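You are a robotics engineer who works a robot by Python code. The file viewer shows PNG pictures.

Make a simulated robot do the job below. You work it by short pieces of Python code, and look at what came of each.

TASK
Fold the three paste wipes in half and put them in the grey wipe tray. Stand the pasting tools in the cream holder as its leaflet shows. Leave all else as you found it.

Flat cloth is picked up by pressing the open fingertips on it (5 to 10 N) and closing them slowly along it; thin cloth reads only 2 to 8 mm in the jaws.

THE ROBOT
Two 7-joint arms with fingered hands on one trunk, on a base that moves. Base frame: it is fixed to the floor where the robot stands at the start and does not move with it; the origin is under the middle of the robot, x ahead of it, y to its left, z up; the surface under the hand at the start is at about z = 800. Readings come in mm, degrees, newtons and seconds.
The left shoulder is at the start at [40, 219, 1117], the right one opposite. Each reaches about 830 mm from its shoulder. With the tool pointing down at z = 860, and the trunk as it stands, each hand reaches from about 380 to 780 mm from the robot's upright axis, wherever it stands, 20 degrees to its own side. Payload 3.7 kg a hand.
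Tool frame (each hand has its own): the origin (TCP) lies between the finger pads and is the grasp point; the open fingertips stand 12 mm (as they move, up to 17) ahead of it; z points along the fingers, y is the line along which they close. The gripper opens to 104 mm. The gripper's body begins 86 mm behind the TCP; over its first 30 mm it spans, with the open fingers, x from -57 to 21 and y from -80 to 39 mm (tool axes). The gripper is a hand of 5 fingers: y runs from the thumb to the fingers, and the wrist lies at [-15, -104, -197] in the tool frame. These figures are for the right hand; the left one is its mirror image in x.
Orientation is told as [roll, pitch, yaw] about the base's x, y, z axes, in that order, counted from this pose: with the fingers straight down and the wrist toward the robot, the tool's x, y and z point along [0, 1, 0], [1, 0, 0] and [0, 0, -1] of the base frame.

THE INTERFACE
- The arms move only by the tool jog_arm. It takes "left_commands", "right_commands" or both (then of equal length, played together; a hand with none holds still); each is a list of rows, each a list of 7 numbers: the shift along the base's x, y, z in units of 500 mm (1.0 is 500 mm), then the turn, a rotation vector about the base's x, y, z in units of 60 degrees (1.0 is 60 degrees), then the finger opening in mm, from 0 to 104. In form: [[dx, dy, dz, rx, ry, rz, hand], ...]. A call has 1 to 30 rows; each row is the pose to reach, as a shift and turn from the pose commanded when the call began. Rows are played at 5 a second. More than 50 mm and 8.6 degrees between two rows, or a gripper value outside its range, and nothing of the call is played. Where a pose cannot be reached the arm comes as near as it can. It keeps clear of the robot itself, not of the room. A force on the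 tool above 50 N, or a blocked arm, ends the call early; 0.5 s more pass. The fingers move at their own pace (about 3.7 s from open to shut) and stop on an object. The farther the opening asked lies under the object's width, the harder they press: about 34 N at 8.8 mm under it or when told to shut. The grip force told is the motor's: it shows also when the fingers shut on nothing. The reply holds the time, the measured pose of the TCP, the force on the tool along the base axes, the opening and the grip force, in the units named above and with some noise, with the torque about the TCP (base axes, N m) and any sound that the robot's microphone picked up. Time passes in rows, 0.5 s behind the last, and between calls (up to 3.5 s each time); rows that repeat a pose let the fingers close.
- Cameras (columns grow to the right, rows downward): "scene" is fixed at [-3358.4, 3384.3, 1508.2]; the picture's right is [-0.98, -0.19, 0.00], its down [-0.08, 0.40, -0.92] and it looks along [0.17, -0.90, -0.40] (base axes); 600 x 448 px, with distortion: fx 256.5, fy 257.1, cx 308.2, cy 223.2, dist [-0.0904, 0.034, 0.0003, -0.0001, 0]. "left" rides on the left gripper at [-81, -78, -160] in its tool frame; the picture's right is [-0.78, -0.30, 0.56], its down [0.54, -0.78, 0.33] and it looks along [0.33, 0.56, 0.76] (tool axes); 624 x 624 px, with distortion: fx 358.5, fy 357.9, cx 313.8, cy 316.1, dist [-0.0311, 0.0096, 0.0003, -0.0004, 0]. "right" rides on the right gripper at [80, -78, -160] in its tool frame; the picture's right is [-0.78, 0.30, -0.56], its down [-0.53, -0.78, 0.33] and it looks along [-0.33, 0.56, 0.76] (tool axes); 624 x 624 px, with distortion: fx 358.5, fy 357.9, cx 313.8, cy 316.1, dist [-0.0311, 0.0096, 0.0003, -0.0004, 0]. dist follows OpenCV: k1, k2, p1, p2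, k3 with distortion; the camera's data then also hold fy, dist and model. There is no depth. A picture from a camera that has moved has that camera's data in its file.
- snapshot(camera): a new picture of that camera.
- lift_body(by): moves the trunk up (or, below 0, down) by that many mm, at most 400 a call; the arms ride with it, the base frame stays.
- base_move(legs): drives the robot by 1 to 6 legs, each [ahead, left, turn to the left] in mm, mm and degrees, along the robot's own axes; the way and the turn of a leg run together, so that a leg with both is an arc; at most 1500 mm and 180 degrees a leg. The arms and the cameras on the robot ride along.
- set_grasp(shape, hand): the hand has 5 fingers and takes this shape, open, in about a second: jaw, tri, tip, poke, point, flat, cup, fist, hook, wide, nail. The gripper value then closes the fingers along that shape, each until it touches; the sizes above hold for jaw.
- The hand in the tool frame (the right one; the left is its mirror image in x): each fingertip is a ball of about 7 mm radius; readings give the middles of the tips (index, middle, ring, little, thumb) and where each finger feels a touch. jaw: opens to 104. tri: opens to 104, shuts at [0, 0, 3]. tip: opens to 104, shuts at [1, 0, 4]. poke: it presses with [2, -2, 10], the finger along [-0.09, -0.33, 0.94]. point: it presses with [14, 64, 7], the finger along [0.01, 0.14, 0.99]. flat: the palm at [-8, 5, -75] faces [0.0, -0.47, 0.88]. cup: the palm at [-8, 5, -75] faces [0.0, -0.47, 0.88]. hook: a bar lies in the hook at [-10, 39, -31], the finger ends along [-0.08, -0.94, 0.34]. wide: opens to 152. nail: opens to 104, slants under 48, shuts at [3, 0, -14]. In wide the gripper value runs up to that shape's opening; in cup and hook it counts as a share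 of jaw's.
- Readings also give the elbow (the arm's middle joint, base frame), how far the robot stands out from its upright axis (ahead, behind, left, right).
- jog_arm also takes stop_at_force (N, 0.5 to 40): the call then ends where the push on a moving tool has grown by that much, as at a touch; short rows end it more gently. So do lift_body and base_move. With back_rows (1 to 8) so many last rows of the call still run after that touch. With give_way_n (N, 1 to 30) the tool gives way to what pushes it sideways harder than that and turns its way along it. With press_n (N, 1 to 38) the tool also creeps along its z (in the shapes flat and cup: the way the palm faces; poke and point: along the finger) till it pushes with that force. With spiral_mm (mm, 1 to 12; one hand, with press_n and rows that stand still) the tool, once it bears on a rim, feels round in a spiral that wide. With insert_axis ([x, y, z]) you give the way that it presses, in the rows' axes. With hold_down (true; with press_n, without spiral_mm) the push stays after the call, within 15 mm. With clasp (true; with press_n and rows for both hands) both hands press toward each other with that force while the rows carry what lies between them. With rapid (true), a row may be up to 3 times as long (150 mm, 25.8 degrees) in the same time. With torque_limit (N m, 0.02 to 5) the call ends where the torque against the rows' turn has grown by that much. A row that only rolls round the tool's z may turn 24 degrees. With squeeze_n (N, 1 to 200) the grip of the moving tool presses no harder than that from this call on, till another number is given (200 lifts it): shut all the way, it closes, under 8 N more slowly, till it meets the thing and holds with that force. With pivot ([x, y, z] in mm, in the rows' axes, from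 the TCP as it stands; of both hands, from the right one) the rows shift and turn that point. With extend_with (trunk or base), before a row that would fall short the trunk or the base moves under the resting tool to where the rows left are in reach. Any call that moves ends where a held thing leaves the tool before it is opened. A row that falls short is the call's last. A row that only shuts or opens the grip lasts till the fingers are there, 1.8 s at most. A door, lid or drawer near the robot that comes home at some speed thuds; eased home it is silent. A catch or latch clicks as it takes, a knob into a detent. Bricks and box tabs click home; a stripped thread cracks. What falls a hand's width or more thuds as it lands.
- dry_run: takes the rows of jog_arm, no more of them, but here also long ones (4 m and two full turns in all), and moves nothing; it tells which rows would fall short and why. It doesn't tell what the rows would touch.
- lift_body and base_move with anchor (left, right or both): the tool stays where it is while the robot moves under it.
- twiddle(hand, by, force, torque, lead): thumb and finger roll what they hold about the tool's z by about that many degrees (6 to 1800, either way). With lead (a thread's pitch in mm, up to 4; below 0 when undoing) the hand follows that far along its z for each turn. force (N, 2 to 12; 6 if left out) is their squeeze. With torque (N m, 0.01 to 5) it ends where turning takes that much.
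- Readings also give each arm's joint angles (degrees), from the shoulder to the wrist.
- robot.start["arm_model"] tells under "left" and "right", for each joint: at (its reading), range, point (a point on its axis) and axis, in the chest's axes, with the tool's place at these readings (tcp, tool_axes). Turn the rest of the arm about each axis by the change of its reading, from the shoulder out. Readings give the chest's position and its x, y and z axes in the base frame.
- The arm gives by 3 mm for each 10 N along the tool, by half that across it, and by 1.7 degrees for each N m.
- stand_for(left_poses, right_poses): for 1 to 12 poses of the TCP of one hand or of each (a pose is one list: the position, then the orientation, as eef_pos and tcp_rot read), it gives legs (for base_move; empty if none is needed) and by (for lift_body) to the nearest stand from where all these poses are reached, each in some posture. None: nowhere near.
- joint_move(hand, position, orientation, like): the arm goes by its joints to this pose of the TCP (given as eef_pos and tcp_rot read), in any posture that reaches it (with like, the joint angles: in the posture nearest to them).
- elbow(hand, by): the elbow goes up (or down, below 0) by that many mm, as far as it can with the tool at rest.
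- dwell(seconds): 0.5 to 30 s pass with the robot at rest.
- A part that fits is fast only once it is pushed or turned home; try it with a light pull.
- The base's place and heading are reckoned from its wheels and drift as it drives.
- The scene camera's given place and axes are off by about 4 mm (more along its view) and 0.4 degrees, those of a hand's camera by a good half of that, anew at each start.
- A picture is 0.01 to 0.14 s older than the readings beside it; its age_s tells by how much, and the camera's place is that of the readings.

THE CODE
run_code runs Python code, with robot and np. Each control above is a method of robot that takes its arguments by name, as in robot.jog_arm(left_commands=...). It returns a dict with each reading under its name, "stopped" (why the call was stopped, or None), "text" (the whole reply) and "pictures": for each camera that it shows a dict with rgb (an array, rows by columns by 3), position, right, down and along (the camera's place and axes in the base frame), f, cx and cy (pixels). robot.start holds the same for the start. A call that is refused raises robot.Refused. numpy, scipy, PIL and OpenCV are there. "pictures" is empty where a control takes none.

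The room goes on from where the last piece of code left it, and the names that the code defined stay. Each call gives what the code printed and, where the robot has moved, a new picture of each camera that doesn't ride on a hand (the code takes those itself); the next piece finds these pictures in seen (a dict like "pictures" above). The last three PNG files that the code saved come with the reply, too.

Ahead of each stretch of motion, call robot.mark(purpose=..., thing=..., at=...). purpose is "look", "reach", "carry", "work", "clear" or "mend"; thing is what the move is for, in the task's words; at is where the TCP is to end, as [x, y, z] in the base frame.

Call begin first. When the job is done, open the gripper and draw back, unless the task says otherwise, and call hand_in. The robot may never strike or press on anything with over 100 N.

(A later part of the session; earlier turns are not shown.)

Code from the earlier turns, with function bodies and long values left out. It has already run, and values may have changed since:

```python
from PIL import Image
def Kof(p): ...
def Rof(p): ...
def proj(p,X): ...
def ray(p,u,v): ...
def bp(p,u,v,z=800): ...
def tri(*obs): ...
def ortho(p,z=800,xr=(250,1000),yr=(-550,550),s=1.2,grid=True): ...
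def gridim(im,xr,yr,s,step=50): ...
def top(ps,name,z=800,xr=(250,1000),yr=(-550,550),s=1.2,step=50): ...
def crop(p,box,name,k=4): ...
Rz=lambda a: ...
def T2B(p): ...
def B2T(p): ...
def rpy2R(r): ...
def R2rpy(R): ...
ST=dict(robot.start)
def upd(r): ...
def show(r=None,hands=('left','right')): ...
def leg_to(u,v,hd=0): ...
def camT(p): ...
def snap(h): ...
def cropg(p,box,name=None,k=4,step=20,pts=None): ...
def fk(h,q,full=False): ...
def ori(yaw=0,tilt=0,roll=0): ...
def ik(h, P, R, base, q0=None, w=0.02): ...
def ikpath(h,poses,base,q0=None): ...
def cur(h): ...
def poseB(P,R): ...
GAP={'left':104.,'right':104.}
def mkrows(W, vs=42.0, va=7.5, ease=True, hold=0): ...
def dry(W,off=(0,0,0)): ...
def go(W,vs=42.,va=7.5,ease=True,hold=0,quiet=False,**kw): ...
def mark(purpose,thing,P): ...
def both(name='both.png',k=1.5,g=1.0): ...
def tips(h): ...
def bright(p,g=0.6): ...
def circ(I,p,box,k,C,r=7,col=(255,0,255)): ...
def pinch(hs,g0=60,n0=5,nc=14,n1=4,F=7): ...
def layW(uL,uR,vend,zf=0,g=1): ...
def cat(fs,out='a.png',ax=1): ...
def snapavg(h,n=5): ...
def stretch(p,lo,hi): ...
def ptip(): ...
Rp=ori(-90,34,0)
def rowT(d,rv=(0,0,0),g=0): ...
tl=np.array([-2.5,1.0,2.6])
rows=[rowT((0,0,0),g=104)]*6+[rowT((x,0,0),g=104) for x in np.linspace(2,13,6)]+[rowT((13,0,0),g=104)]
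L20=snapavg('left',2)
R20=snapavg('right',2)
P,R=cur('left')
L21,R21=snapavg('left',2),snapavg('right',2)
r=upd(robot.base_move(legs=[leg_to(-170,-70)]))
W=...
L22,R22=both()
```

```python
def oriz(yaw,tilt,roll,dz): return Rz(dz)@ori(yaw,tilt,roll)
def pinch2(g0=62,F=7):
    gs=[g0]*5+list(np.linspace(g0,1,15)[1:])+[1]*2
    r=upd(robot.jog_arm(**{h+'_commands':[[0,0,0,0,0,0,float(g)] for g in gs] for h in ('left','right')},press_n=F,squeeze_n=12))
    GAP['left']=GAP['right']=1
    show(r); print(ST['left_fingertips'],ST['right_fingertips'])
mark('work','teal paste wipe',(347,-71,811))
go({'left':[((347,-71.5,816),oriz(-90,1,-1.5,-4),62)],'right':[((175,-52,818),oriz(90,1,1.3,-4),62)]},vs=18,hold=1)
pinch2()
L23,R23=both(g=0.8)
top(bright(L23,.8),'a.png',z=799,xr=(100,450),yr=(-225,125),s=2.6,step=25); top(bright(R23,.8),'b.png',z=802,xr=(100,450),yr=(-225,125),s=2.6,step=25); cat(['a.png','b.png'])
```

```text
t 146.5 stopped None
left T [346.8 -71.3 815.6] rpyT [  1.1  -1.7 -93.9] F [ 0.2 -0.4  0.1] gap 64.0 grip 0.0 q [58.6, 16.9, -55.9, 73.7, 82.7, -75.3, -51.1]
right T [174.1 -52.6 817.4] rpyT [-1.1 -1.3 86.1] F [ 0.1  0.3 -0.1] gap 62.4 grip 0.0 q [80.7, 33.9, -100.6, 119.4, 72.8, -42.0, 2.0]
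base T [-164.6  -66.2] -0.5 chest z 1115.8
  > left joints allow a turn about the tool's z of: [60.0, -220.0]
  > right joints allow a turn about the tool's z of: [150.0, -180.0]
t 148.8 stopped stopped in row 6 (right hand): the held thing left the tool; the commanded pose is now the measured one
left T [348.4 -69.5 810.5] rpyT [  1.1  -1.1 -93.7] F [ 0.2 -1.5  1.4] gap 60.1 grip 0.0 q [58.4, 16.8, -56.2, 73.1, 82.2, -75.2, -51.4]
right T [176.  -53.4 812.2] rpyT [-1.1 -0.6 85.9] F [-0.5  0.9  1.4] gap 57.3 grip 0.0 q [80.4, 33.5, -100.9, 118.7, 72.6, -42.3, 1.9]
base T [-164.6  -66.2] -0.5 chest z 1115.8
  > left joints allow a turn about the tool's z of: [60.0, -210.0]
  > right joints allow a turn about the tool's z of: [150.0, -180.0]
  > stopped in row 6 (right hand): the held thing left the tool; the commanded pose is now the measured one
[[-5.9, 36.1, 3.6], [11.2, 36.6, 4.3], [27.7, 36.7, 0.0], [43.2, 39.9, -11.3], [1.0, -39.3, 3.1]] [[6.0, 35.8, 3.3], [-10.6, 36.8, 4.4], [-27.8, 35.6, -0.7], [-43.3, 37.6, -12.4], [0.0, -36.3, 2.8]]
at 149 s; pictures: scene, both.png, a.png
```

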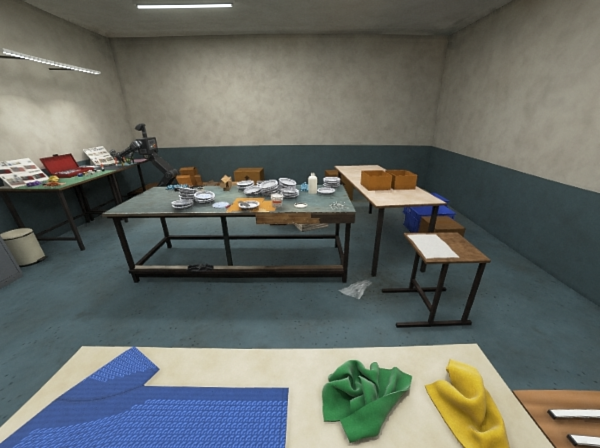

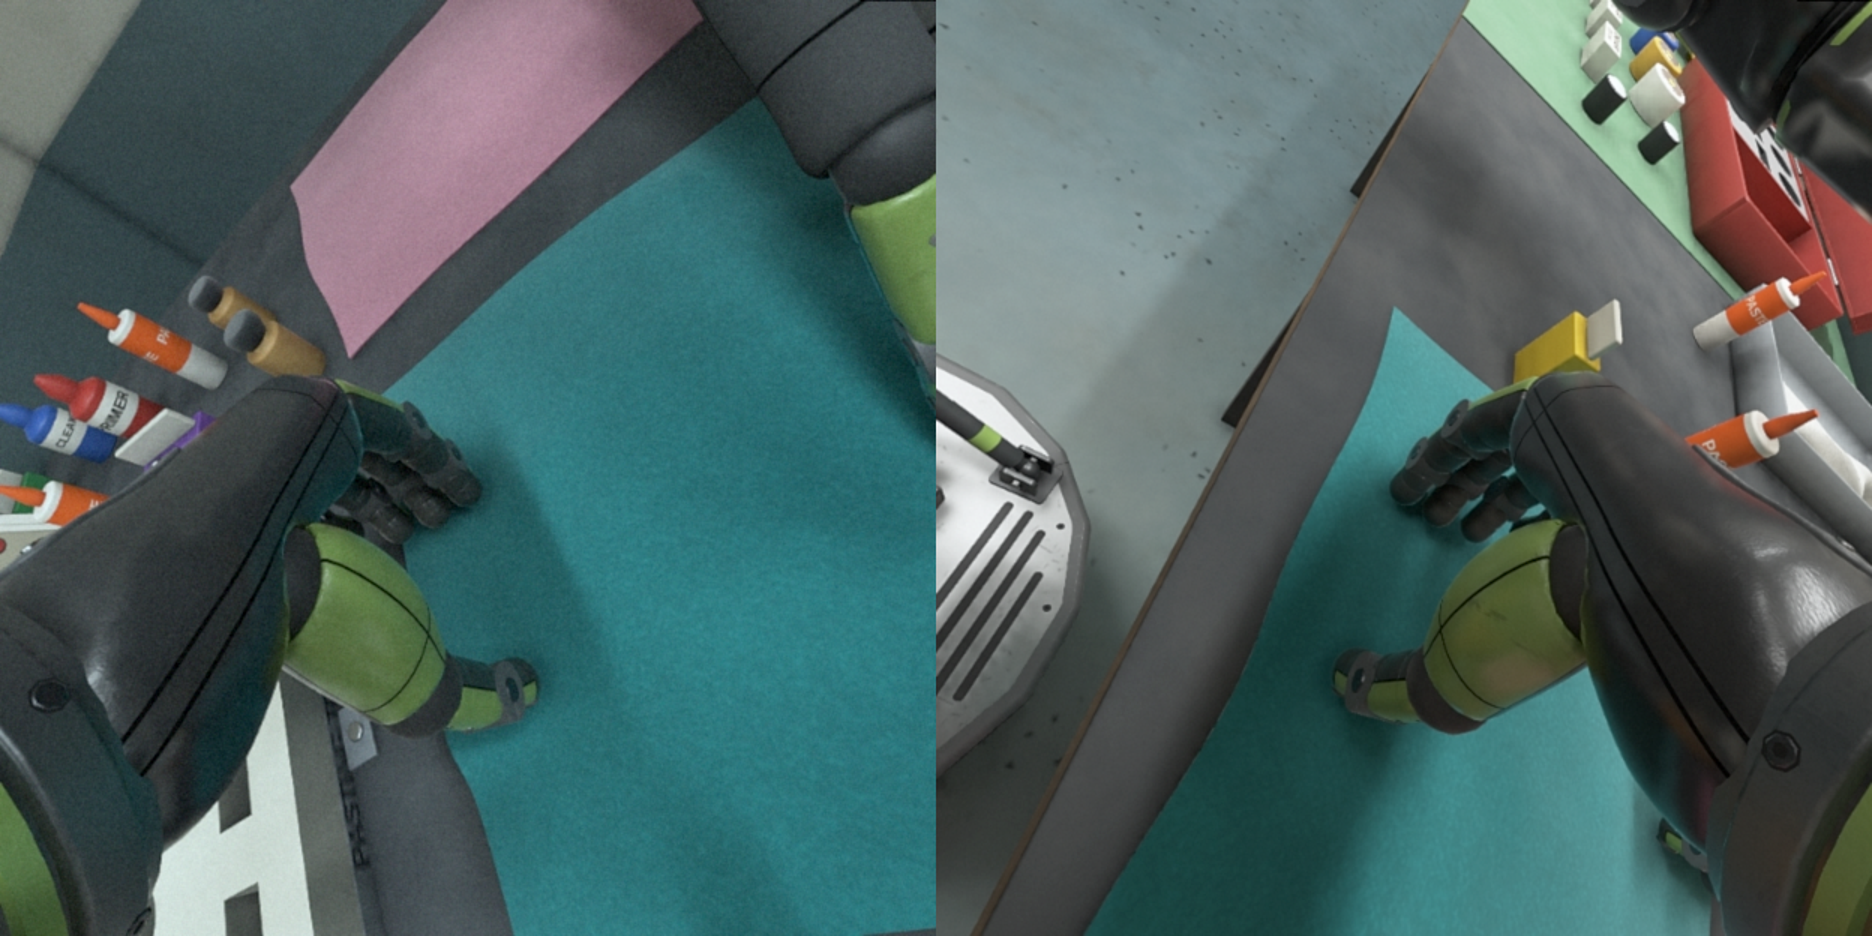

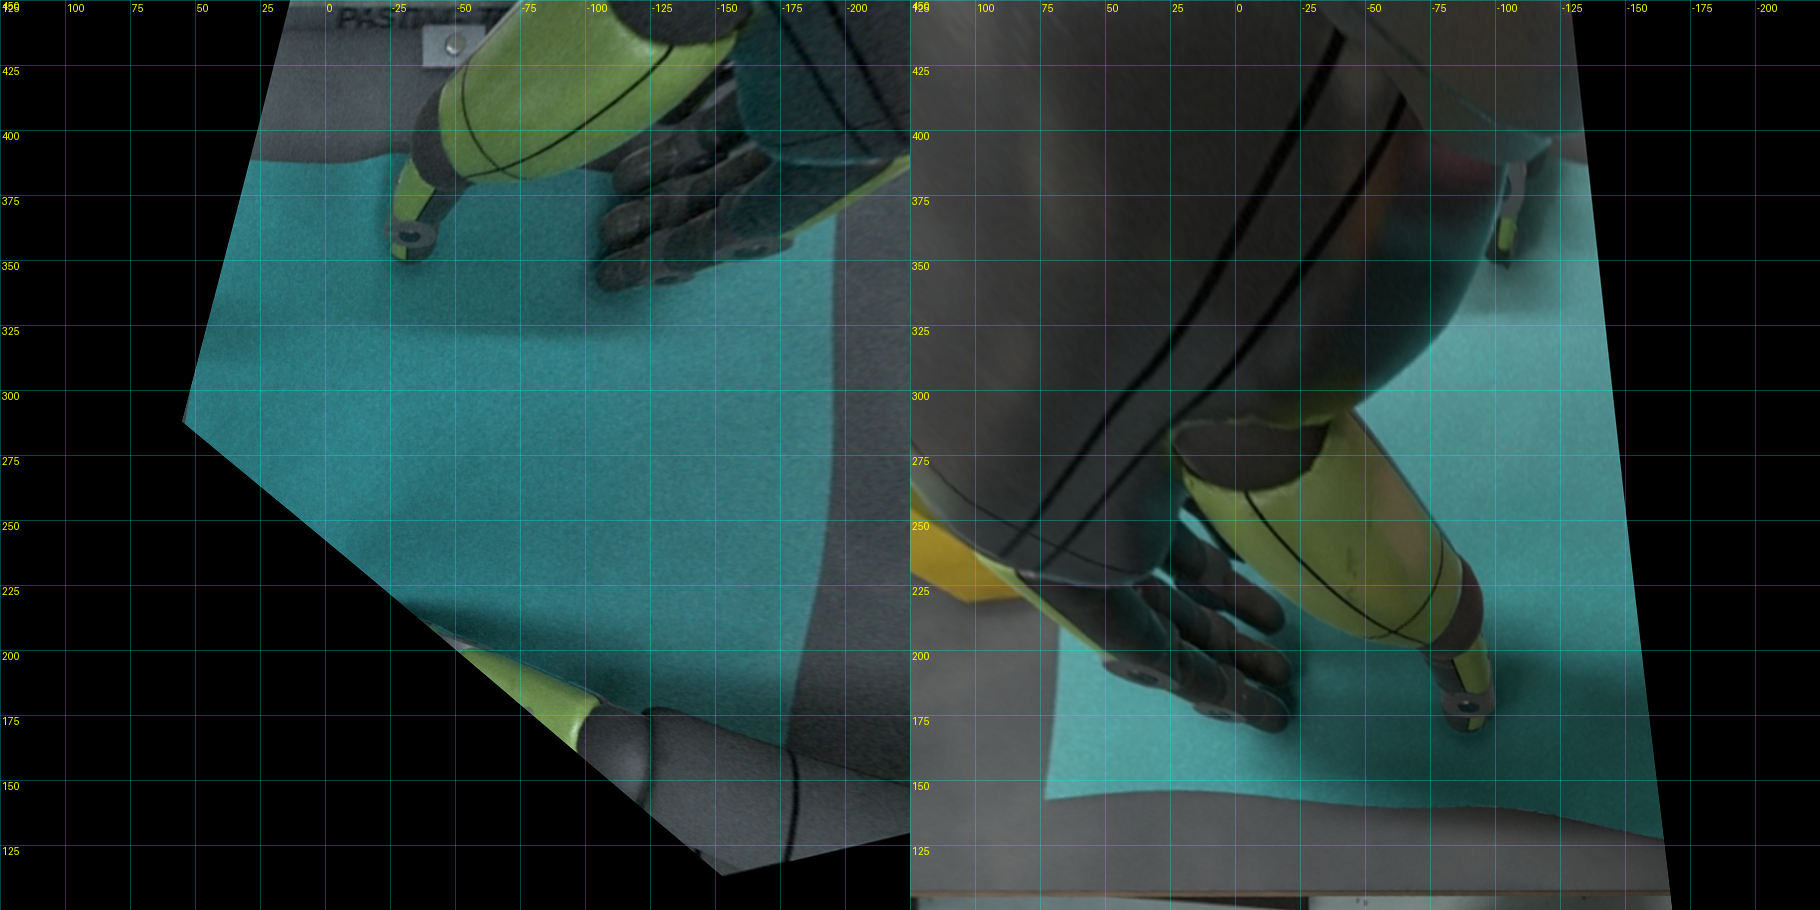

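```python
def pinch2(F=7,n0=3):
    for k in range(3):
        g={h:ST[h+'_finger_gap'] for h in('left','right')}
        n=max(2,int(max(g.values())/4.3))
        cmd={h+'_commands':[[0,0,0,0,0,0,float(x)] for x in [min(g[h],GAP[h] if k==0 else 104)]*n0+list(np.linspace(g[h],1,n+1)[1:])+[1]*2] for h in g}
        r=upd(robot.jog_arm(**cmd,press_n=F,squeeze_n=12))
        show(r); print(ST['left_fingertips'],ST['right_fingertips'])
        if not r['stopped'] or max(ST[h+'_finger_gap'] for h in g)<20: break
        n0=2
    GAP['left']=GAP['right']=1
GAP['left']=GAP['right']=104
pinch2()
L23,R23=both(g=0.8)
top(bright(L23,.8),'a.png',z=799,xr=(100,450),yr=(-225,125),s=2.6,step=25); top(bright(R23,.8),'b.png',z=802,xr=(100,450),yr=(-225,125),s=2.6,step=25); cat(['a.png','b.png'])
```

```text
t 154.4 stopped stopped in row 18 (right hand): the held thing left the tool; the commanded pose is now the measured one
left T [348.3 -72.5 809.2] rpyT [  1.1  -1.8 -93.7] F [ 0.4 -0.9  1.3] gap 8.6 grip 11.8 q [58.1, 16.5, -55.8, 72.7, 82.4, -74.8, -51.8]
right T [176.  -50.9 812.4] rpyT [-1.2 -1.6 86. ] F [0.6 2.1 2.5] gap 1.2 grip 0.1 q [79.7, 33.7, -100.6, 118.7, 72.1, -41.5, 1.7]
base T [-164.6  -66.2] -0.5 chest z 1115.8
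  > left joints allow a turn about the tool's z of: [60.0, -130.0]
  > right joints allow a turn about the tool's z of: [150.0, -180.0]
  > stopped in row 18 (right hand): the held thing left the tool; the commanded pose is now the measured one
[[-5.3, 10.1, 2.5], [11.7, 8.9, 2.4], [27.0, 9.2, 0.6], [43.1, 11.1, -12.1], [-2.0, 0.6, -1.1]] [[6.0, 13.7, 3.9], [-10.7, 7.6, 4.5], [-27.3, 3.8, 0.5], [-43.0, 3.6, -11.7], [-0.2, -4.7, 3.3]]
at 154 s; pictures: scene, both.png, a.png
```

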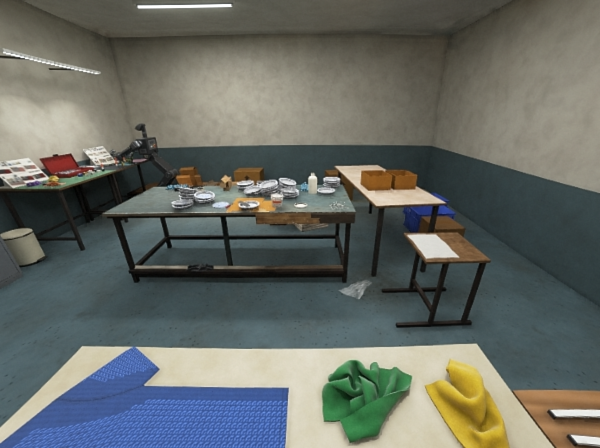

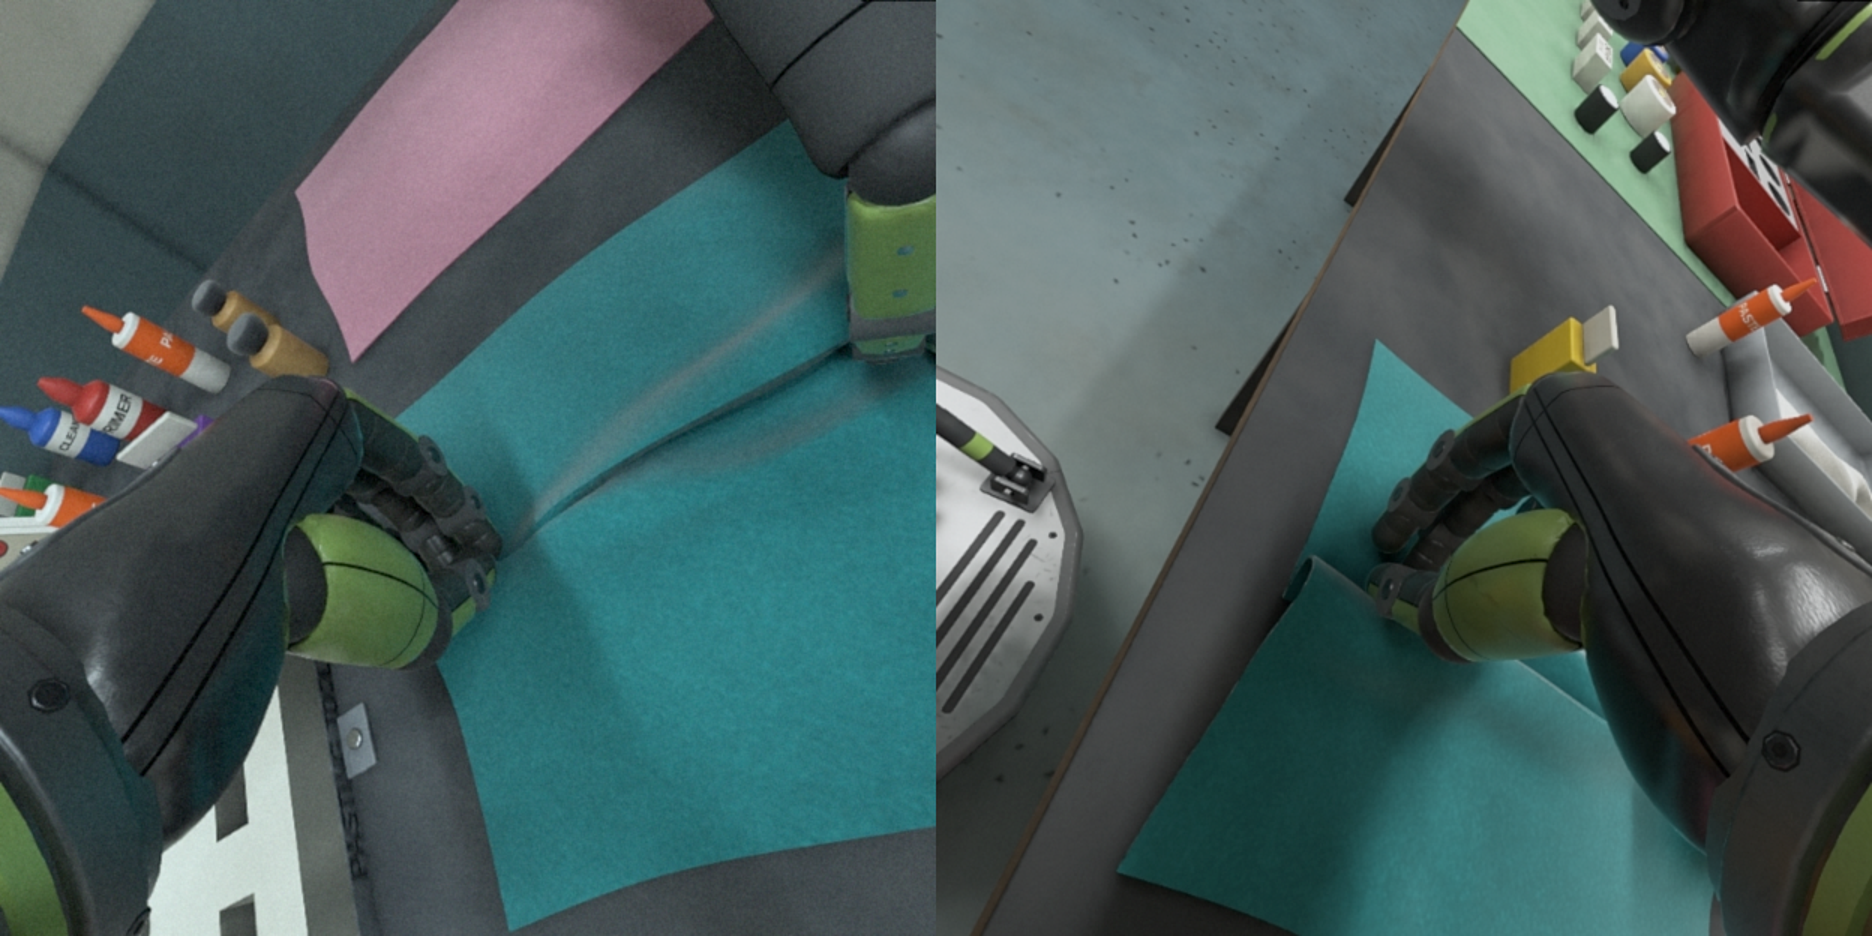

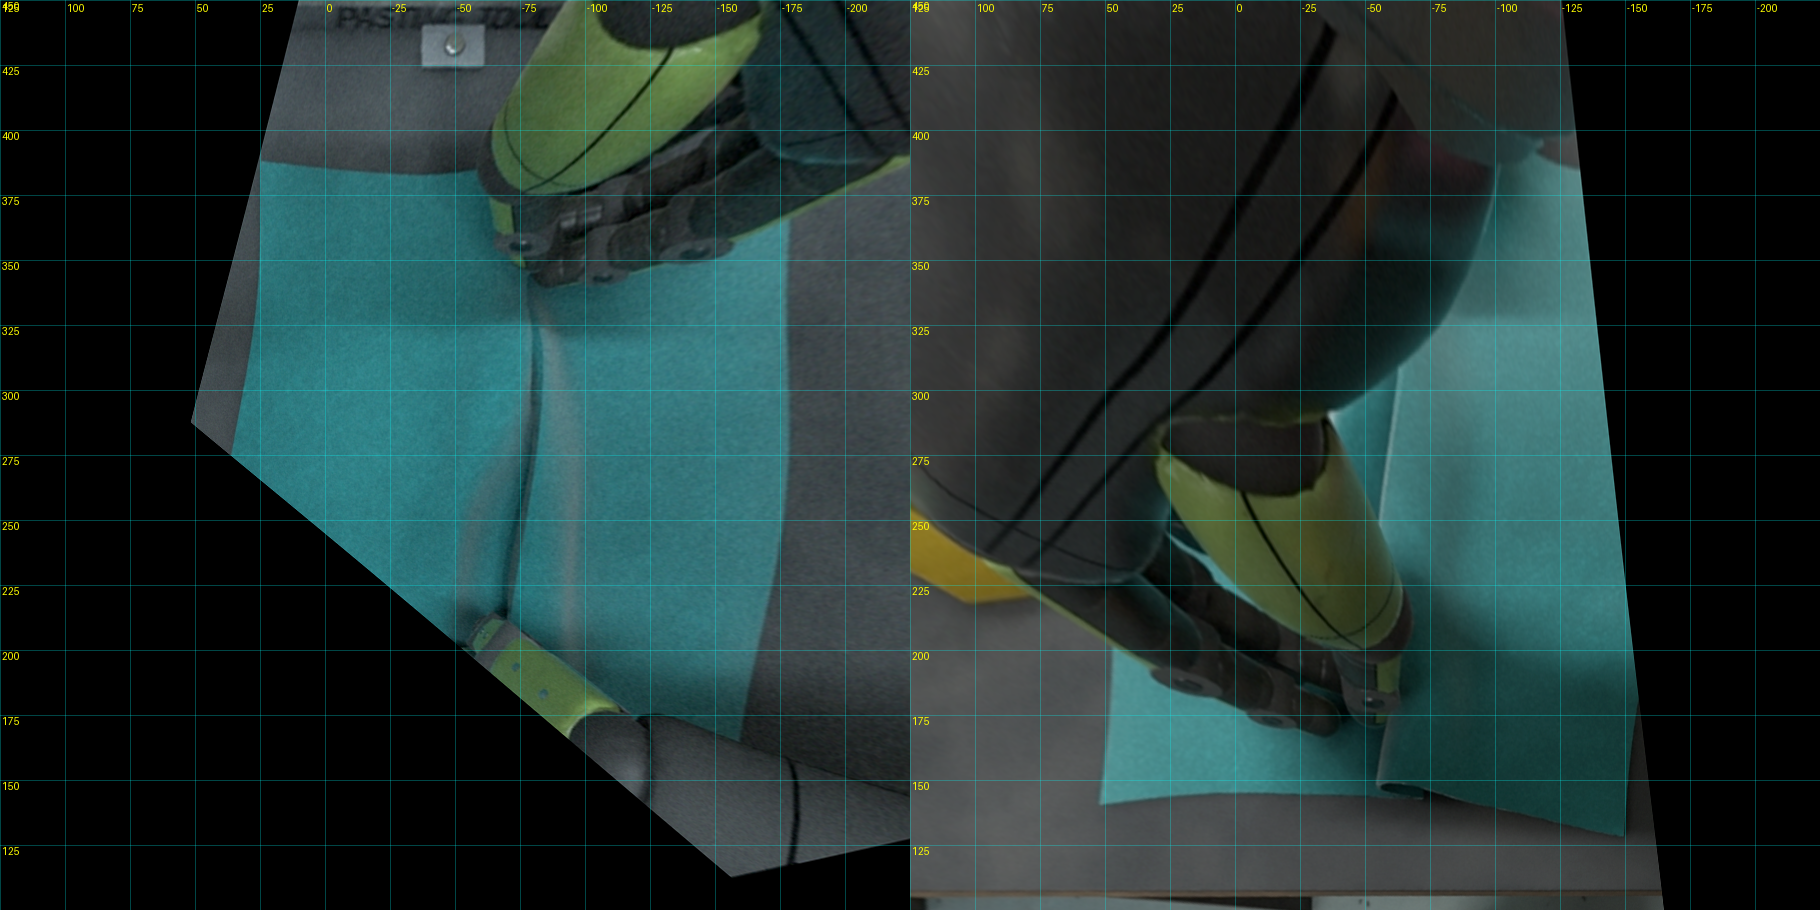

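```python
L24,R24=snapavg('left',4),snapavg('right',4)
A=cropg(stretch(L24,10,150),(250,280,450,460),k=5); B=cropg(stretch(R24,0,130),(200,290,400,470),k=5)
Image.fromarray(np.hstack([A,B])).save('a.png')
cropg(stretch(L24,40,170),(300,130,624,400),'b.png',k=4)
r=upd(robot.dwell(seconds=0.5)); print(r['text'])
```

```text
t: 155.0
left_eef_pos: [355.6, -7.9, 809.2]
left_tcp_rot: [1.1, -1.7, -83.2]
left_ft_force: [0.6, -0.3, 1.7]
left_mean force: [0.76, -0.55, 1.34]
left_torque: [0.06, 0.03, 0.0]
left_finger_gap: 8.2
left_grip_force: 11.9
left_shape: jaw
left_fingertips: [[-5.3, 10.1, 2.5], [11.2, 7.9, 2.1], [27.3, 6.9, 0.1], [42.2, 8.9, -12.4], [0.6, 0.8, -1.2]]
left_joint angles: [58.1, 16.5, -55.9, 72.8, 82.4, -74.8, -51.8]
left_elbow: [100.0, 247.9, 963.3]
right_eef_pos: [182.5, -19.3, 811.8]
right_tcp_rot: [-1.2, -1.3, 96.5]
right_ft_force: [0.2, 0.5, 0.8]
right_mean force: [0.19, -0.26, 3.49]
right_torque: [-0.05, 0.02, 0.02]
right_finger_gap: 0.0
right_grip_force: 11.9
right_shape: jaw
right_fingertips: [[5.5, 11.7, 4.5], [-10.7, 3.1, 3.8], [-27.7, 1.9, 0.2], [-42.5, 2.3, -12.2], [0.9, 0.4, 3.5]]
right_joint angles: [79.8, 33.7, -100.6, 118.7, 72.1, -41.7, 1.7]
right_elbow: [221.0, -413.9, 1064.0]
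trunk travel left (down, up): [-354.0, 118.0]
robot x, y, heading: [-149.8, -95.1, 10.0]
stands out: [580.0, 370.0, 370.0, 450.0]
chest position: [-148.9, -96.2, 1115.8]
chest axes: [[0.9839, 0.1786, -0.0021], [-0.1786, 0.9839, 0.0005], [0.0022, -0.0001, 1.0]]
at 155 s; pictures: scene, a.png, b.png
```

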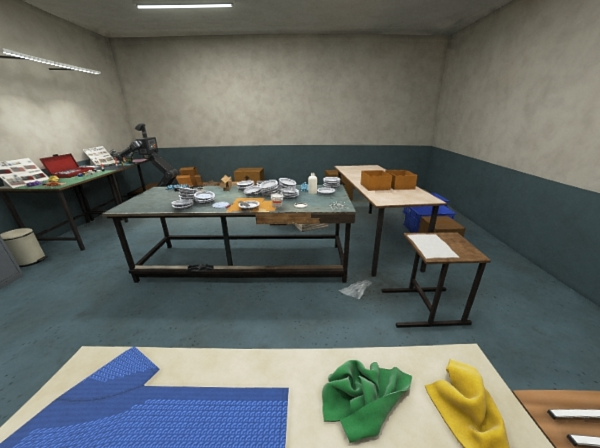

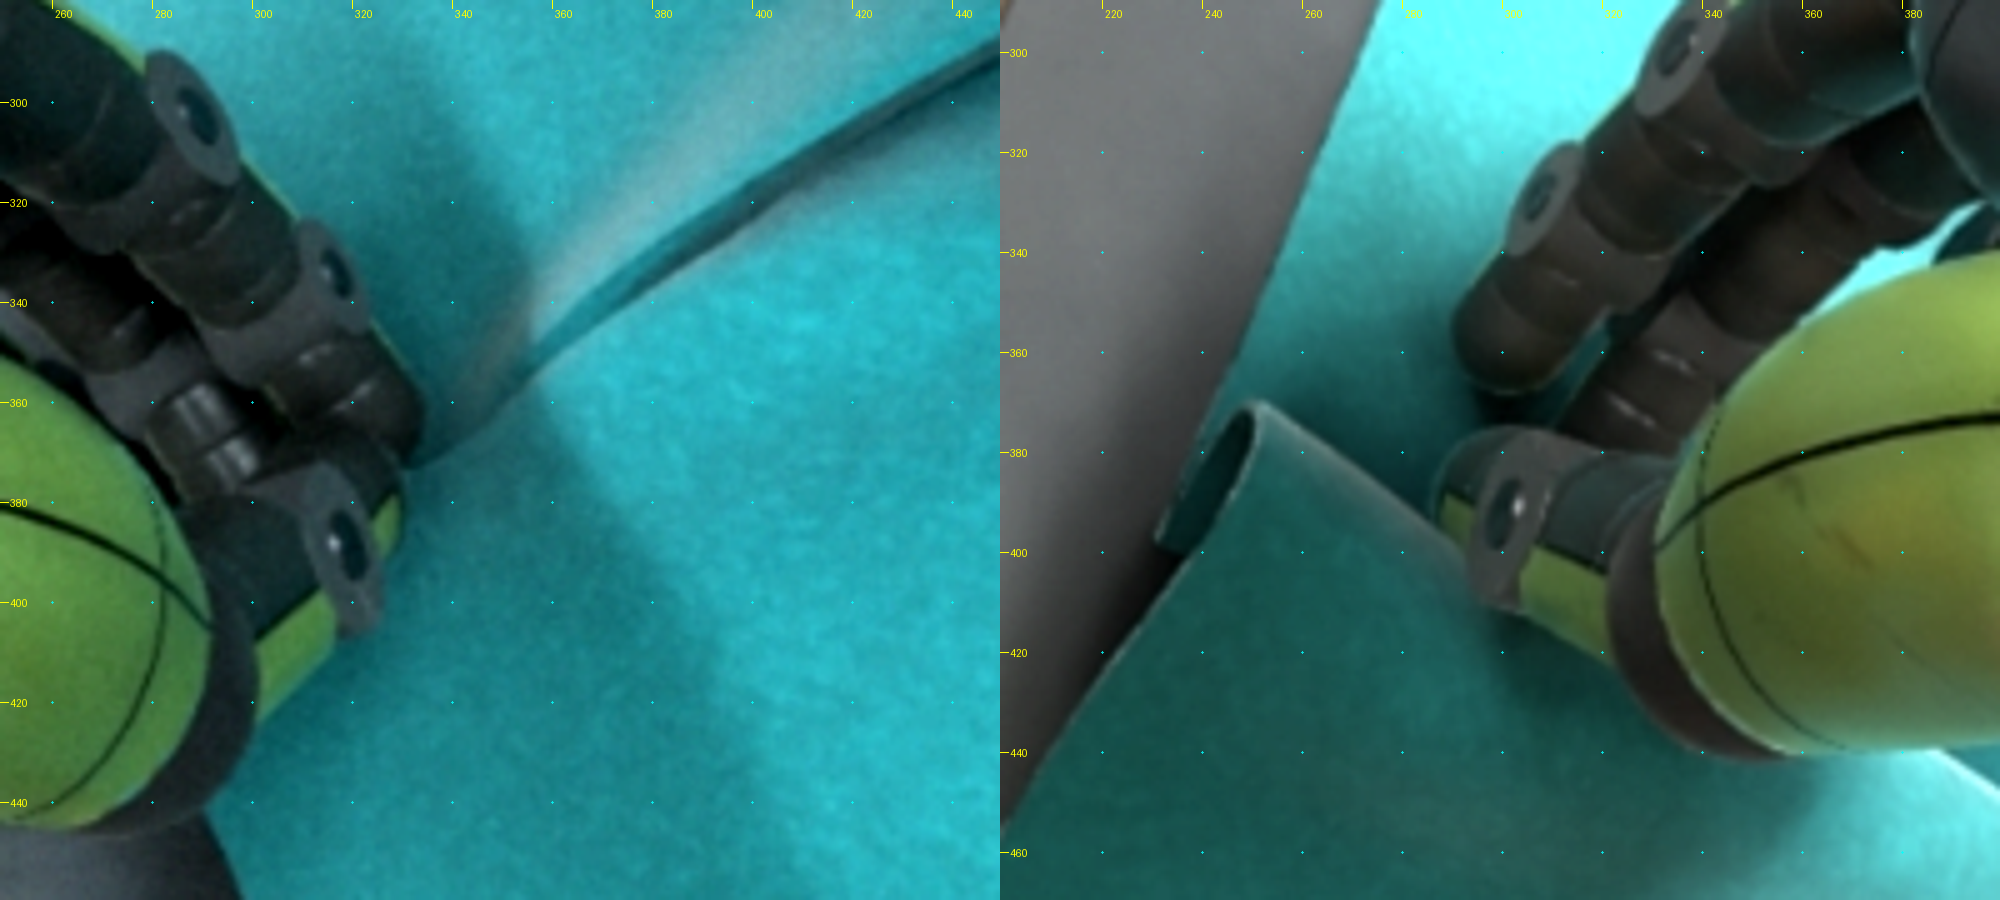

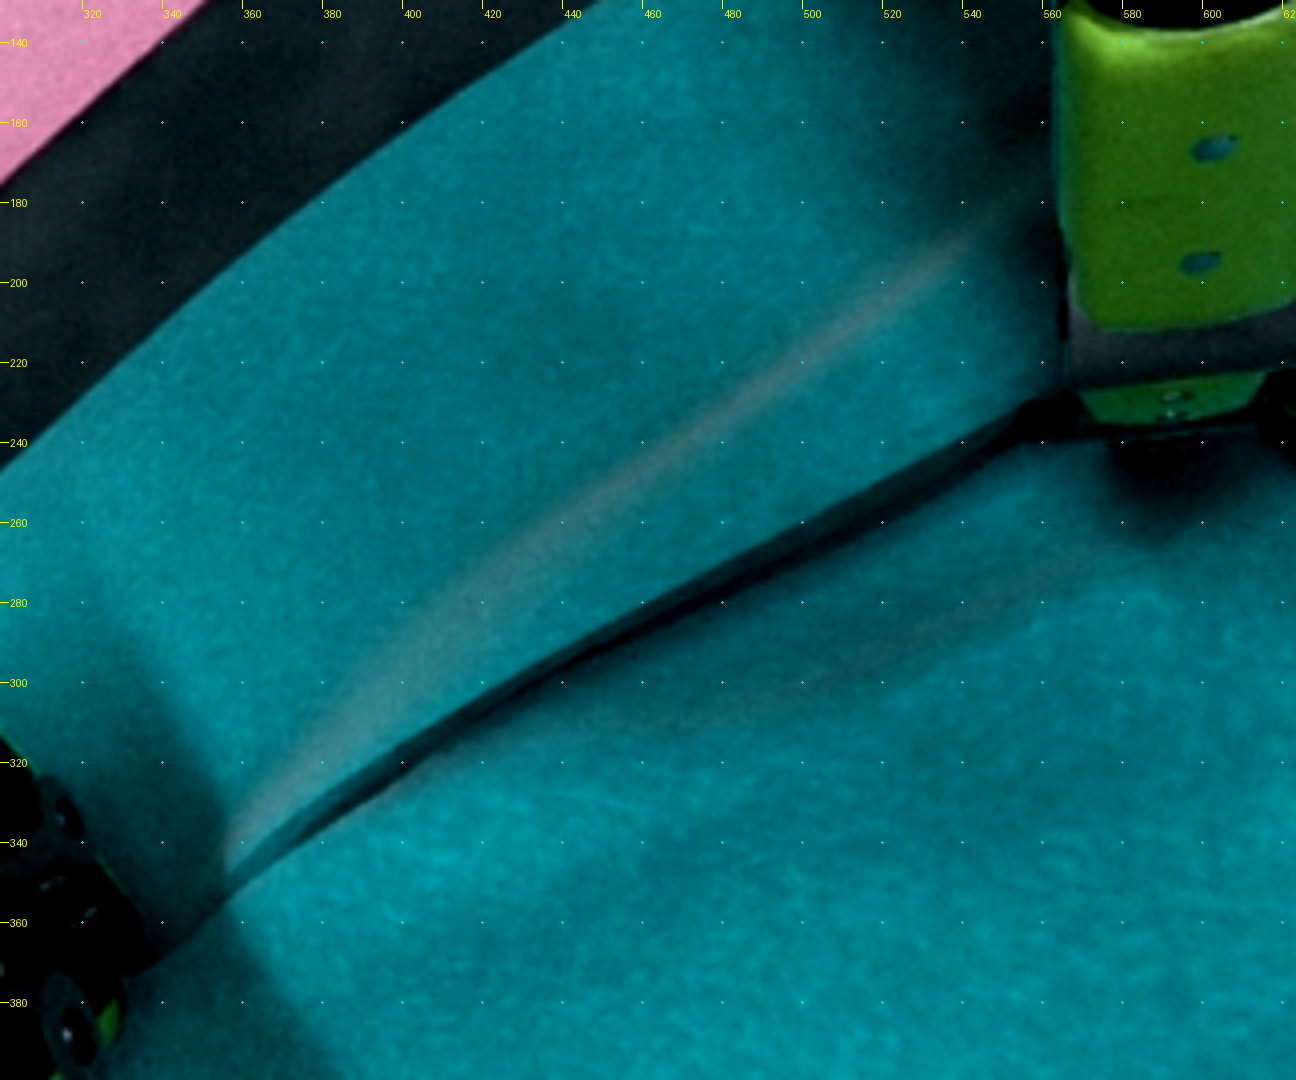

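```python
mark('mend','teal paste wipe',(176,-56,840))
PL,_=cur('left'); PR,_=cur('right')
go({'left':[(PL+[0,0,10],None,1),(PL+[0,0,30],None,1)],'right':[(PR+[0,0,14],None,1),(PR+[0,-4,32],None,1)]},vs=7,quiet=True)
r=upd(robot.jog_arm(right_commands=[[0,0,0,0,0,0,56]]*2)); GAP['right']=56; show(r); print(ST['left_fingertips'],ST['right_fingertips'])
L24,R24=snapavg('left',3),snapavg('right',3)
Image.fromarray(np.hstack([bright(L24,.7)['rgb'],bright(R24,.6)['rgb']])).resize((1872,936),Image.BICUBIC).save('both.png')
top(bright(L24,.7),'a.png',z=799,xr=(100,450),yr=(-225,125),s=2.6,step=25); top(bright(R24,.6),'b.png',z=802,xr=(100,450),yr=(-225,125),s=2.6,step=25); cat(['a.png','b.png'])
```

```text
t 156.5 stopped stopped in row 5 (left hand): the held thing left the tool; the commanded pose is now the measured one
left T [348.  -72.6 829.2] rpyT [  1.1  -1.7 -93.7] F [ 0.1 -0.5  0. ] gap 2.0 grip 0.0 q [59.6, 16.8, -55.2, 74.2, 82.8, -76.5, -49.9]
right T [175.6 -52.5 834.6] rpyT [-1.2 -1.4 86. ] F [-0.3 -0.1 -0.4] gap 0.0 grip 3.3 q [82.2, 34.3, -98.9, 120.3, 75.1, -43.5, 1.9]
base T [-164.6  -66.2] -0.5 chest z 1115.8
  > left joints allow a turn about the tool's z of: [60.0, -130.0]
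  > right joints allow a turn about the tool's z of: [140.0, -190.0]
  > stopped in row 5 (left hand): the held thing left the tool; the commanded pose is now the measured one
t 157.8 stopped None
left T [348.  -72.4 828.9] rpyT [  1.1  -1.7 -93.7] F [ 0.2 -0.5 -0.2] gap 0.0 grip 2.5 q [59.6, 16.8, -55.2, 74.2, 82.8, -76.5, -50.0]
right T [175.7 -52.5 835.1] rpyT [-1.2 -1.4 86. ] F [-0.2 -0.4 -0.4] gap 54.6 grip 0.0 q [82.2, 34.4, -98.8, 120.3, 75.2, -43.6, 1.9]
base T [-164.6  -66.2] -0.5 chest z 1115.8
  > right joints allow a turn about the tool's z of: [140.0, -190.0]
[[-5.7, 5.3, 3.8], [11.4, 3.4, 3.9], [27.0, 3.6, 0.1], [43.8, 6.4, -12.0], [0.3, -3.9, 3.2]] [[5.4, 34.9, 4.0], [-10.7, 35.1, 4.3], [-27.7, 36.0, -0.1], [-41.3, 38.4, -11.7], [0.0, -35.8, 3.5]]
at 158 s; pictures: scene, both.png, a.png
```

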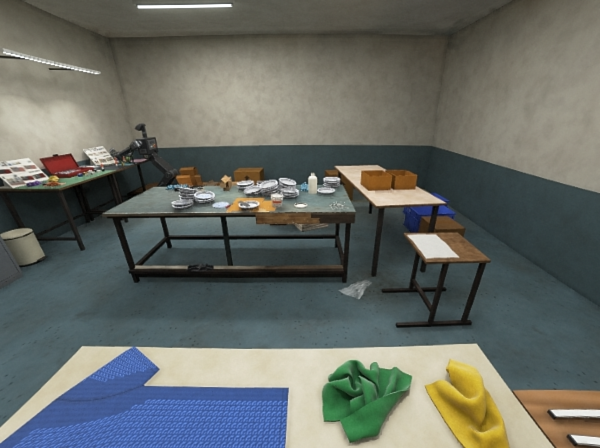

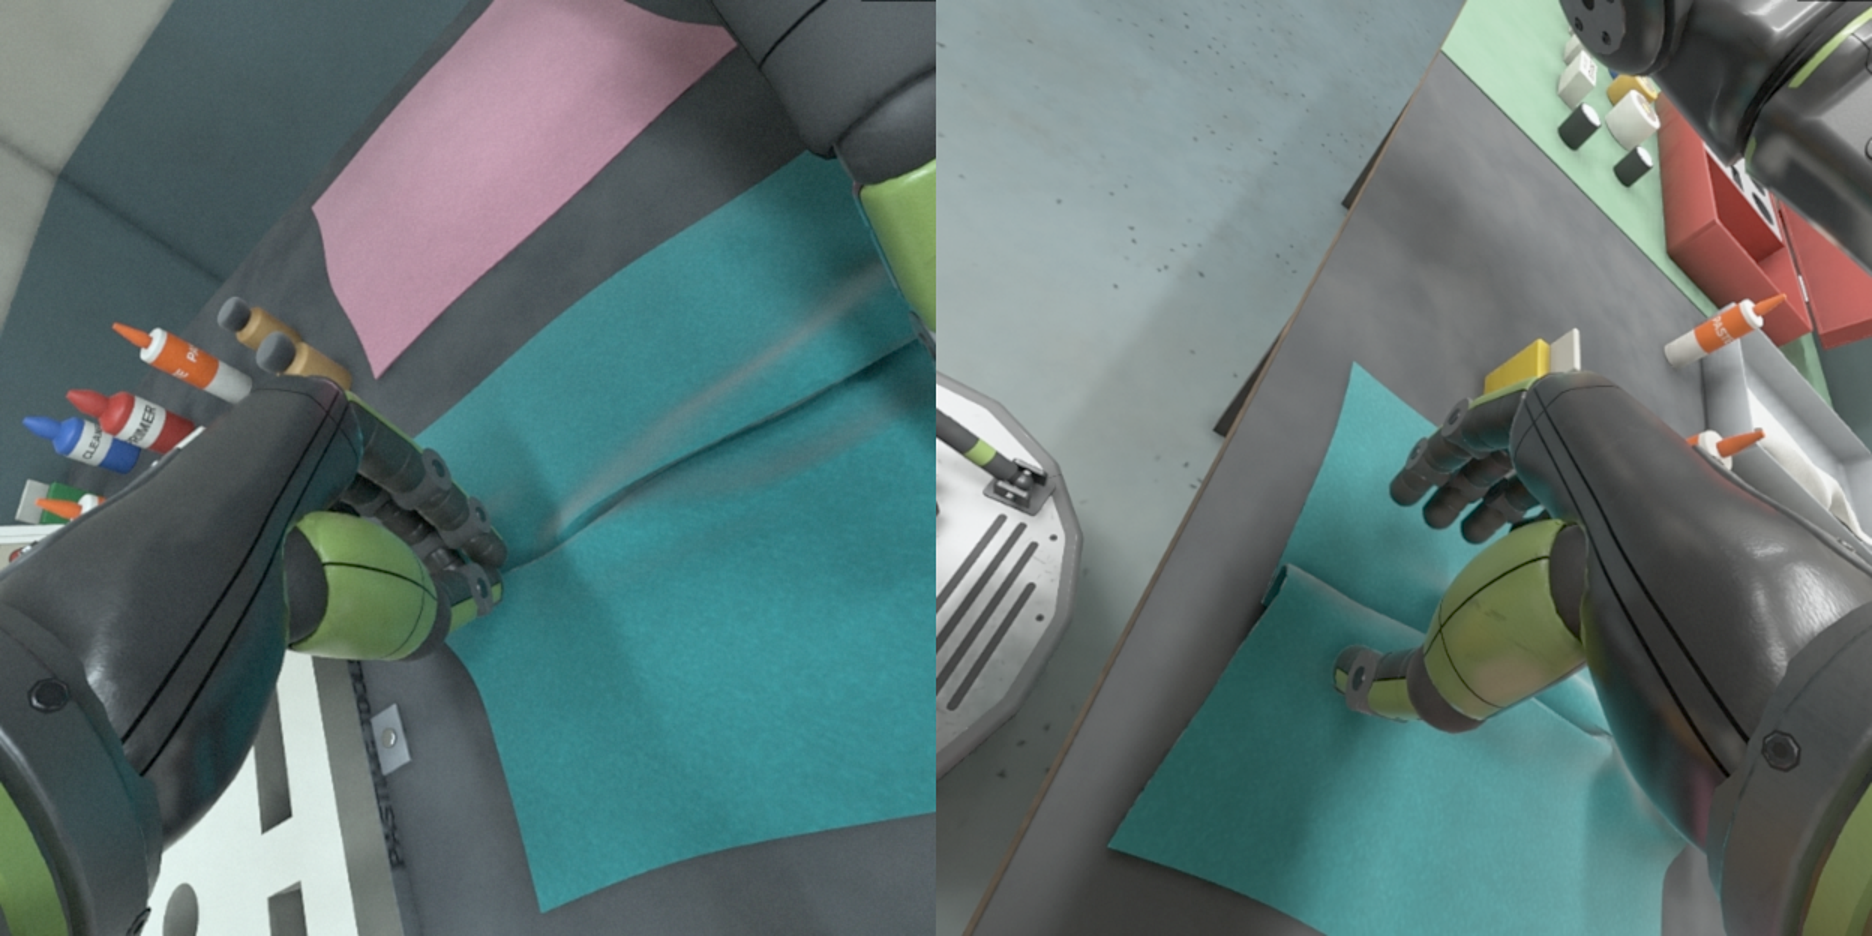

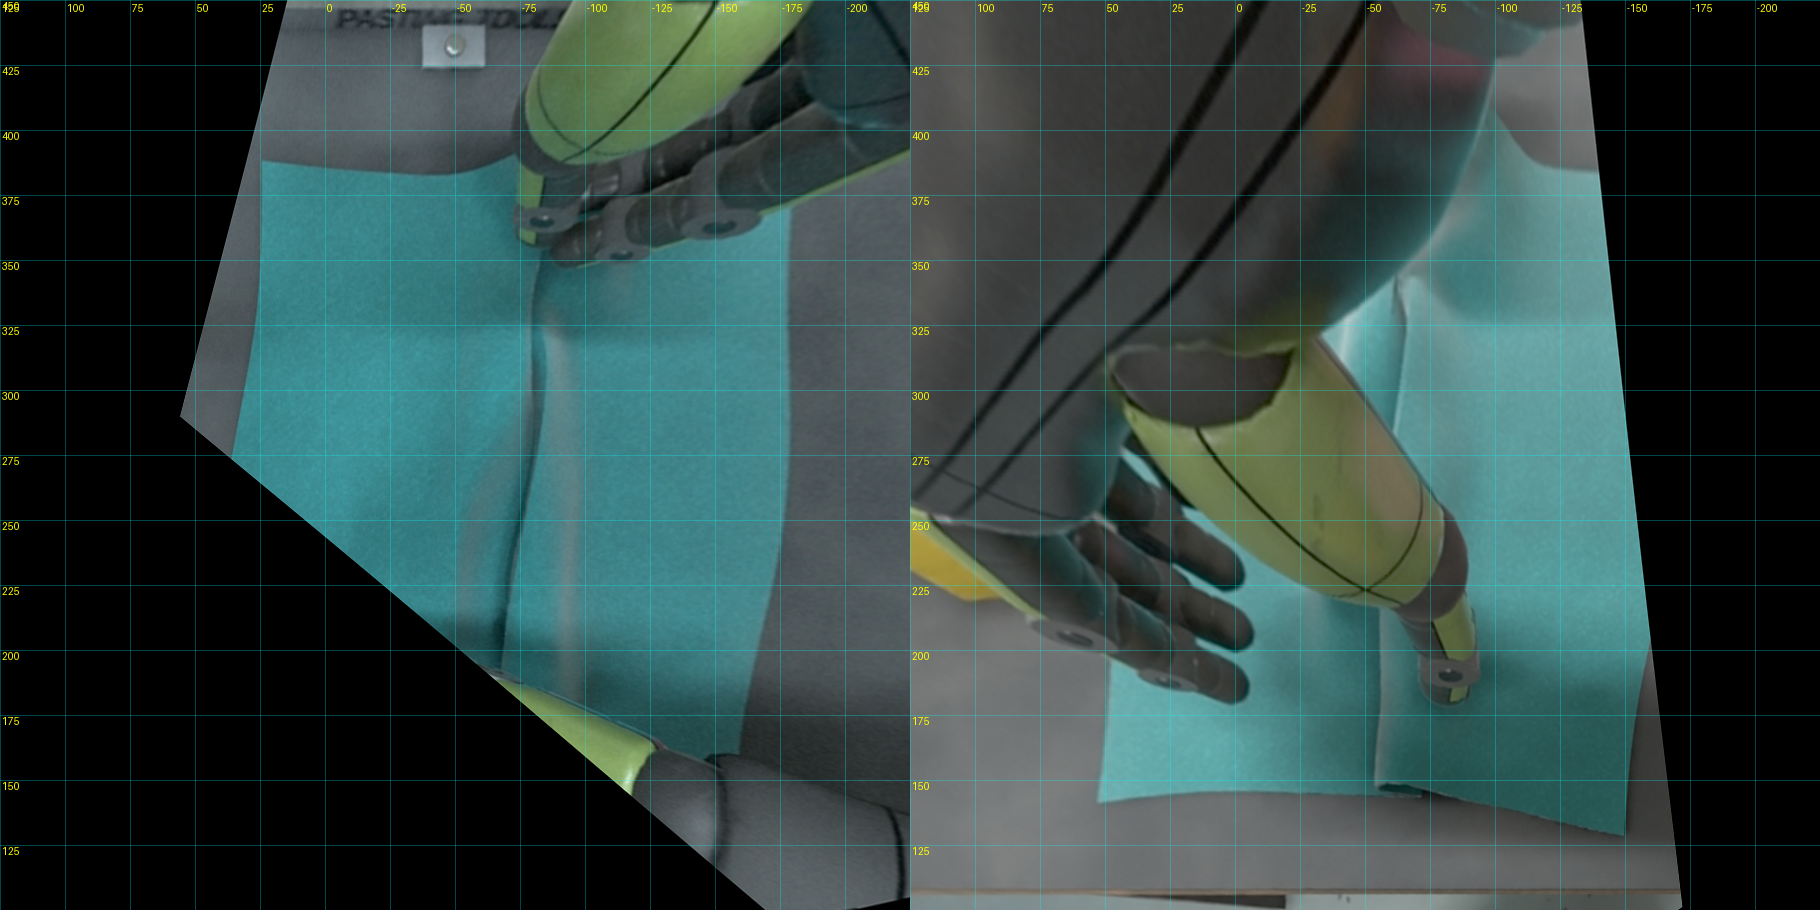

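```python
mark('mend','teal paste wipe',(347,-76,811))
go({'left':[((347,-76.5,824),oriz(-90,1,-0.7,-4),33),((347,-76.5,817),None,33)],'right':[((176,-51.5,826),oriz(90,1,0.7,-4),32),((176,-51.5,819),None,32)]},vs=4,hold=3,quiet=True)
print(ST['left_finger_gap'],ST['right_finger_gap'])
gs=[33]*5+list(np.linspace(33,77,11)[1:])+[77]*3
r=upd(robot.jog_arm(**{h+'_commands':[[0,0,0,0,0,0,float(g)] for g in gs] for h in('left','right')},press_n=6)); GAP['left']=GAP['right']=77
show(r)
for h in('left','right'): print(h,'torque T',np.round(B2T(ST[h+'_torque'])*1000),tips(h)[[0,1,4]])
def look2(vr,zl=799,zr=802):
    a,b=snapavg('left',2),snapavg('right',2)
    Image.fromarray(np.hstack([bright(a,.7)['rgb'],bright(b,.6)['rgb']])).resize((1872,936),Image.BICUBIC).save('both.png')
    top(bright(a,.7),'a.png',z=zl,xr=(100,450),yr=vr,s=2.6,step=25); top(bright(b,.6),'b.png',z=zr,xr=(100,450),yr=vr,s=2.6,step=25); cat(['a.png','b.png']); return a,b
L25,R25=look2((-225,125))
```

```text
34.3 32.0
t 164.6 stopped None
left T [347.4 -75.7 810.5] rpyT [  1.2  -0.6 -94.1] F [-0.3  2.5  8.3] gap 73.3 grip 4.3 q [58.6, 15.5, -56.2, 72.0, 81.4, -75.6, -51.5]
right T [176.3 -52.9 811.3] rpyT [-1.3 -0.9 85.9] F [-0.9 -3.1  8.2] gap 71.4 grip 2.4 q [79.4, 33.6, -100.2, 118.4, 72.2, -42.4, 1.4]
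base T [-164.6  -66.2] -0.5 chest z 1116.0
  > left joints allow a turn about the tool's z of: [60.0, -130.0]
  > right joints allow a turn about the tool's z of: [150.0, -180.0]
left torque T [406.  -4.  20.] [[ 338.6 -113.8  807. ]
 [ 355.5 -116.3  806.8]
 [ 351.5  -31.9  805.5]]
right torque T [-345.    3.  -20.] [[ 173.1  -14.   807.8]
 [ 190.1  -14.   808.7]
 [ 172.  -101.3  807.4]]
at 165 s; pictures: scene, both.png, a.png
```

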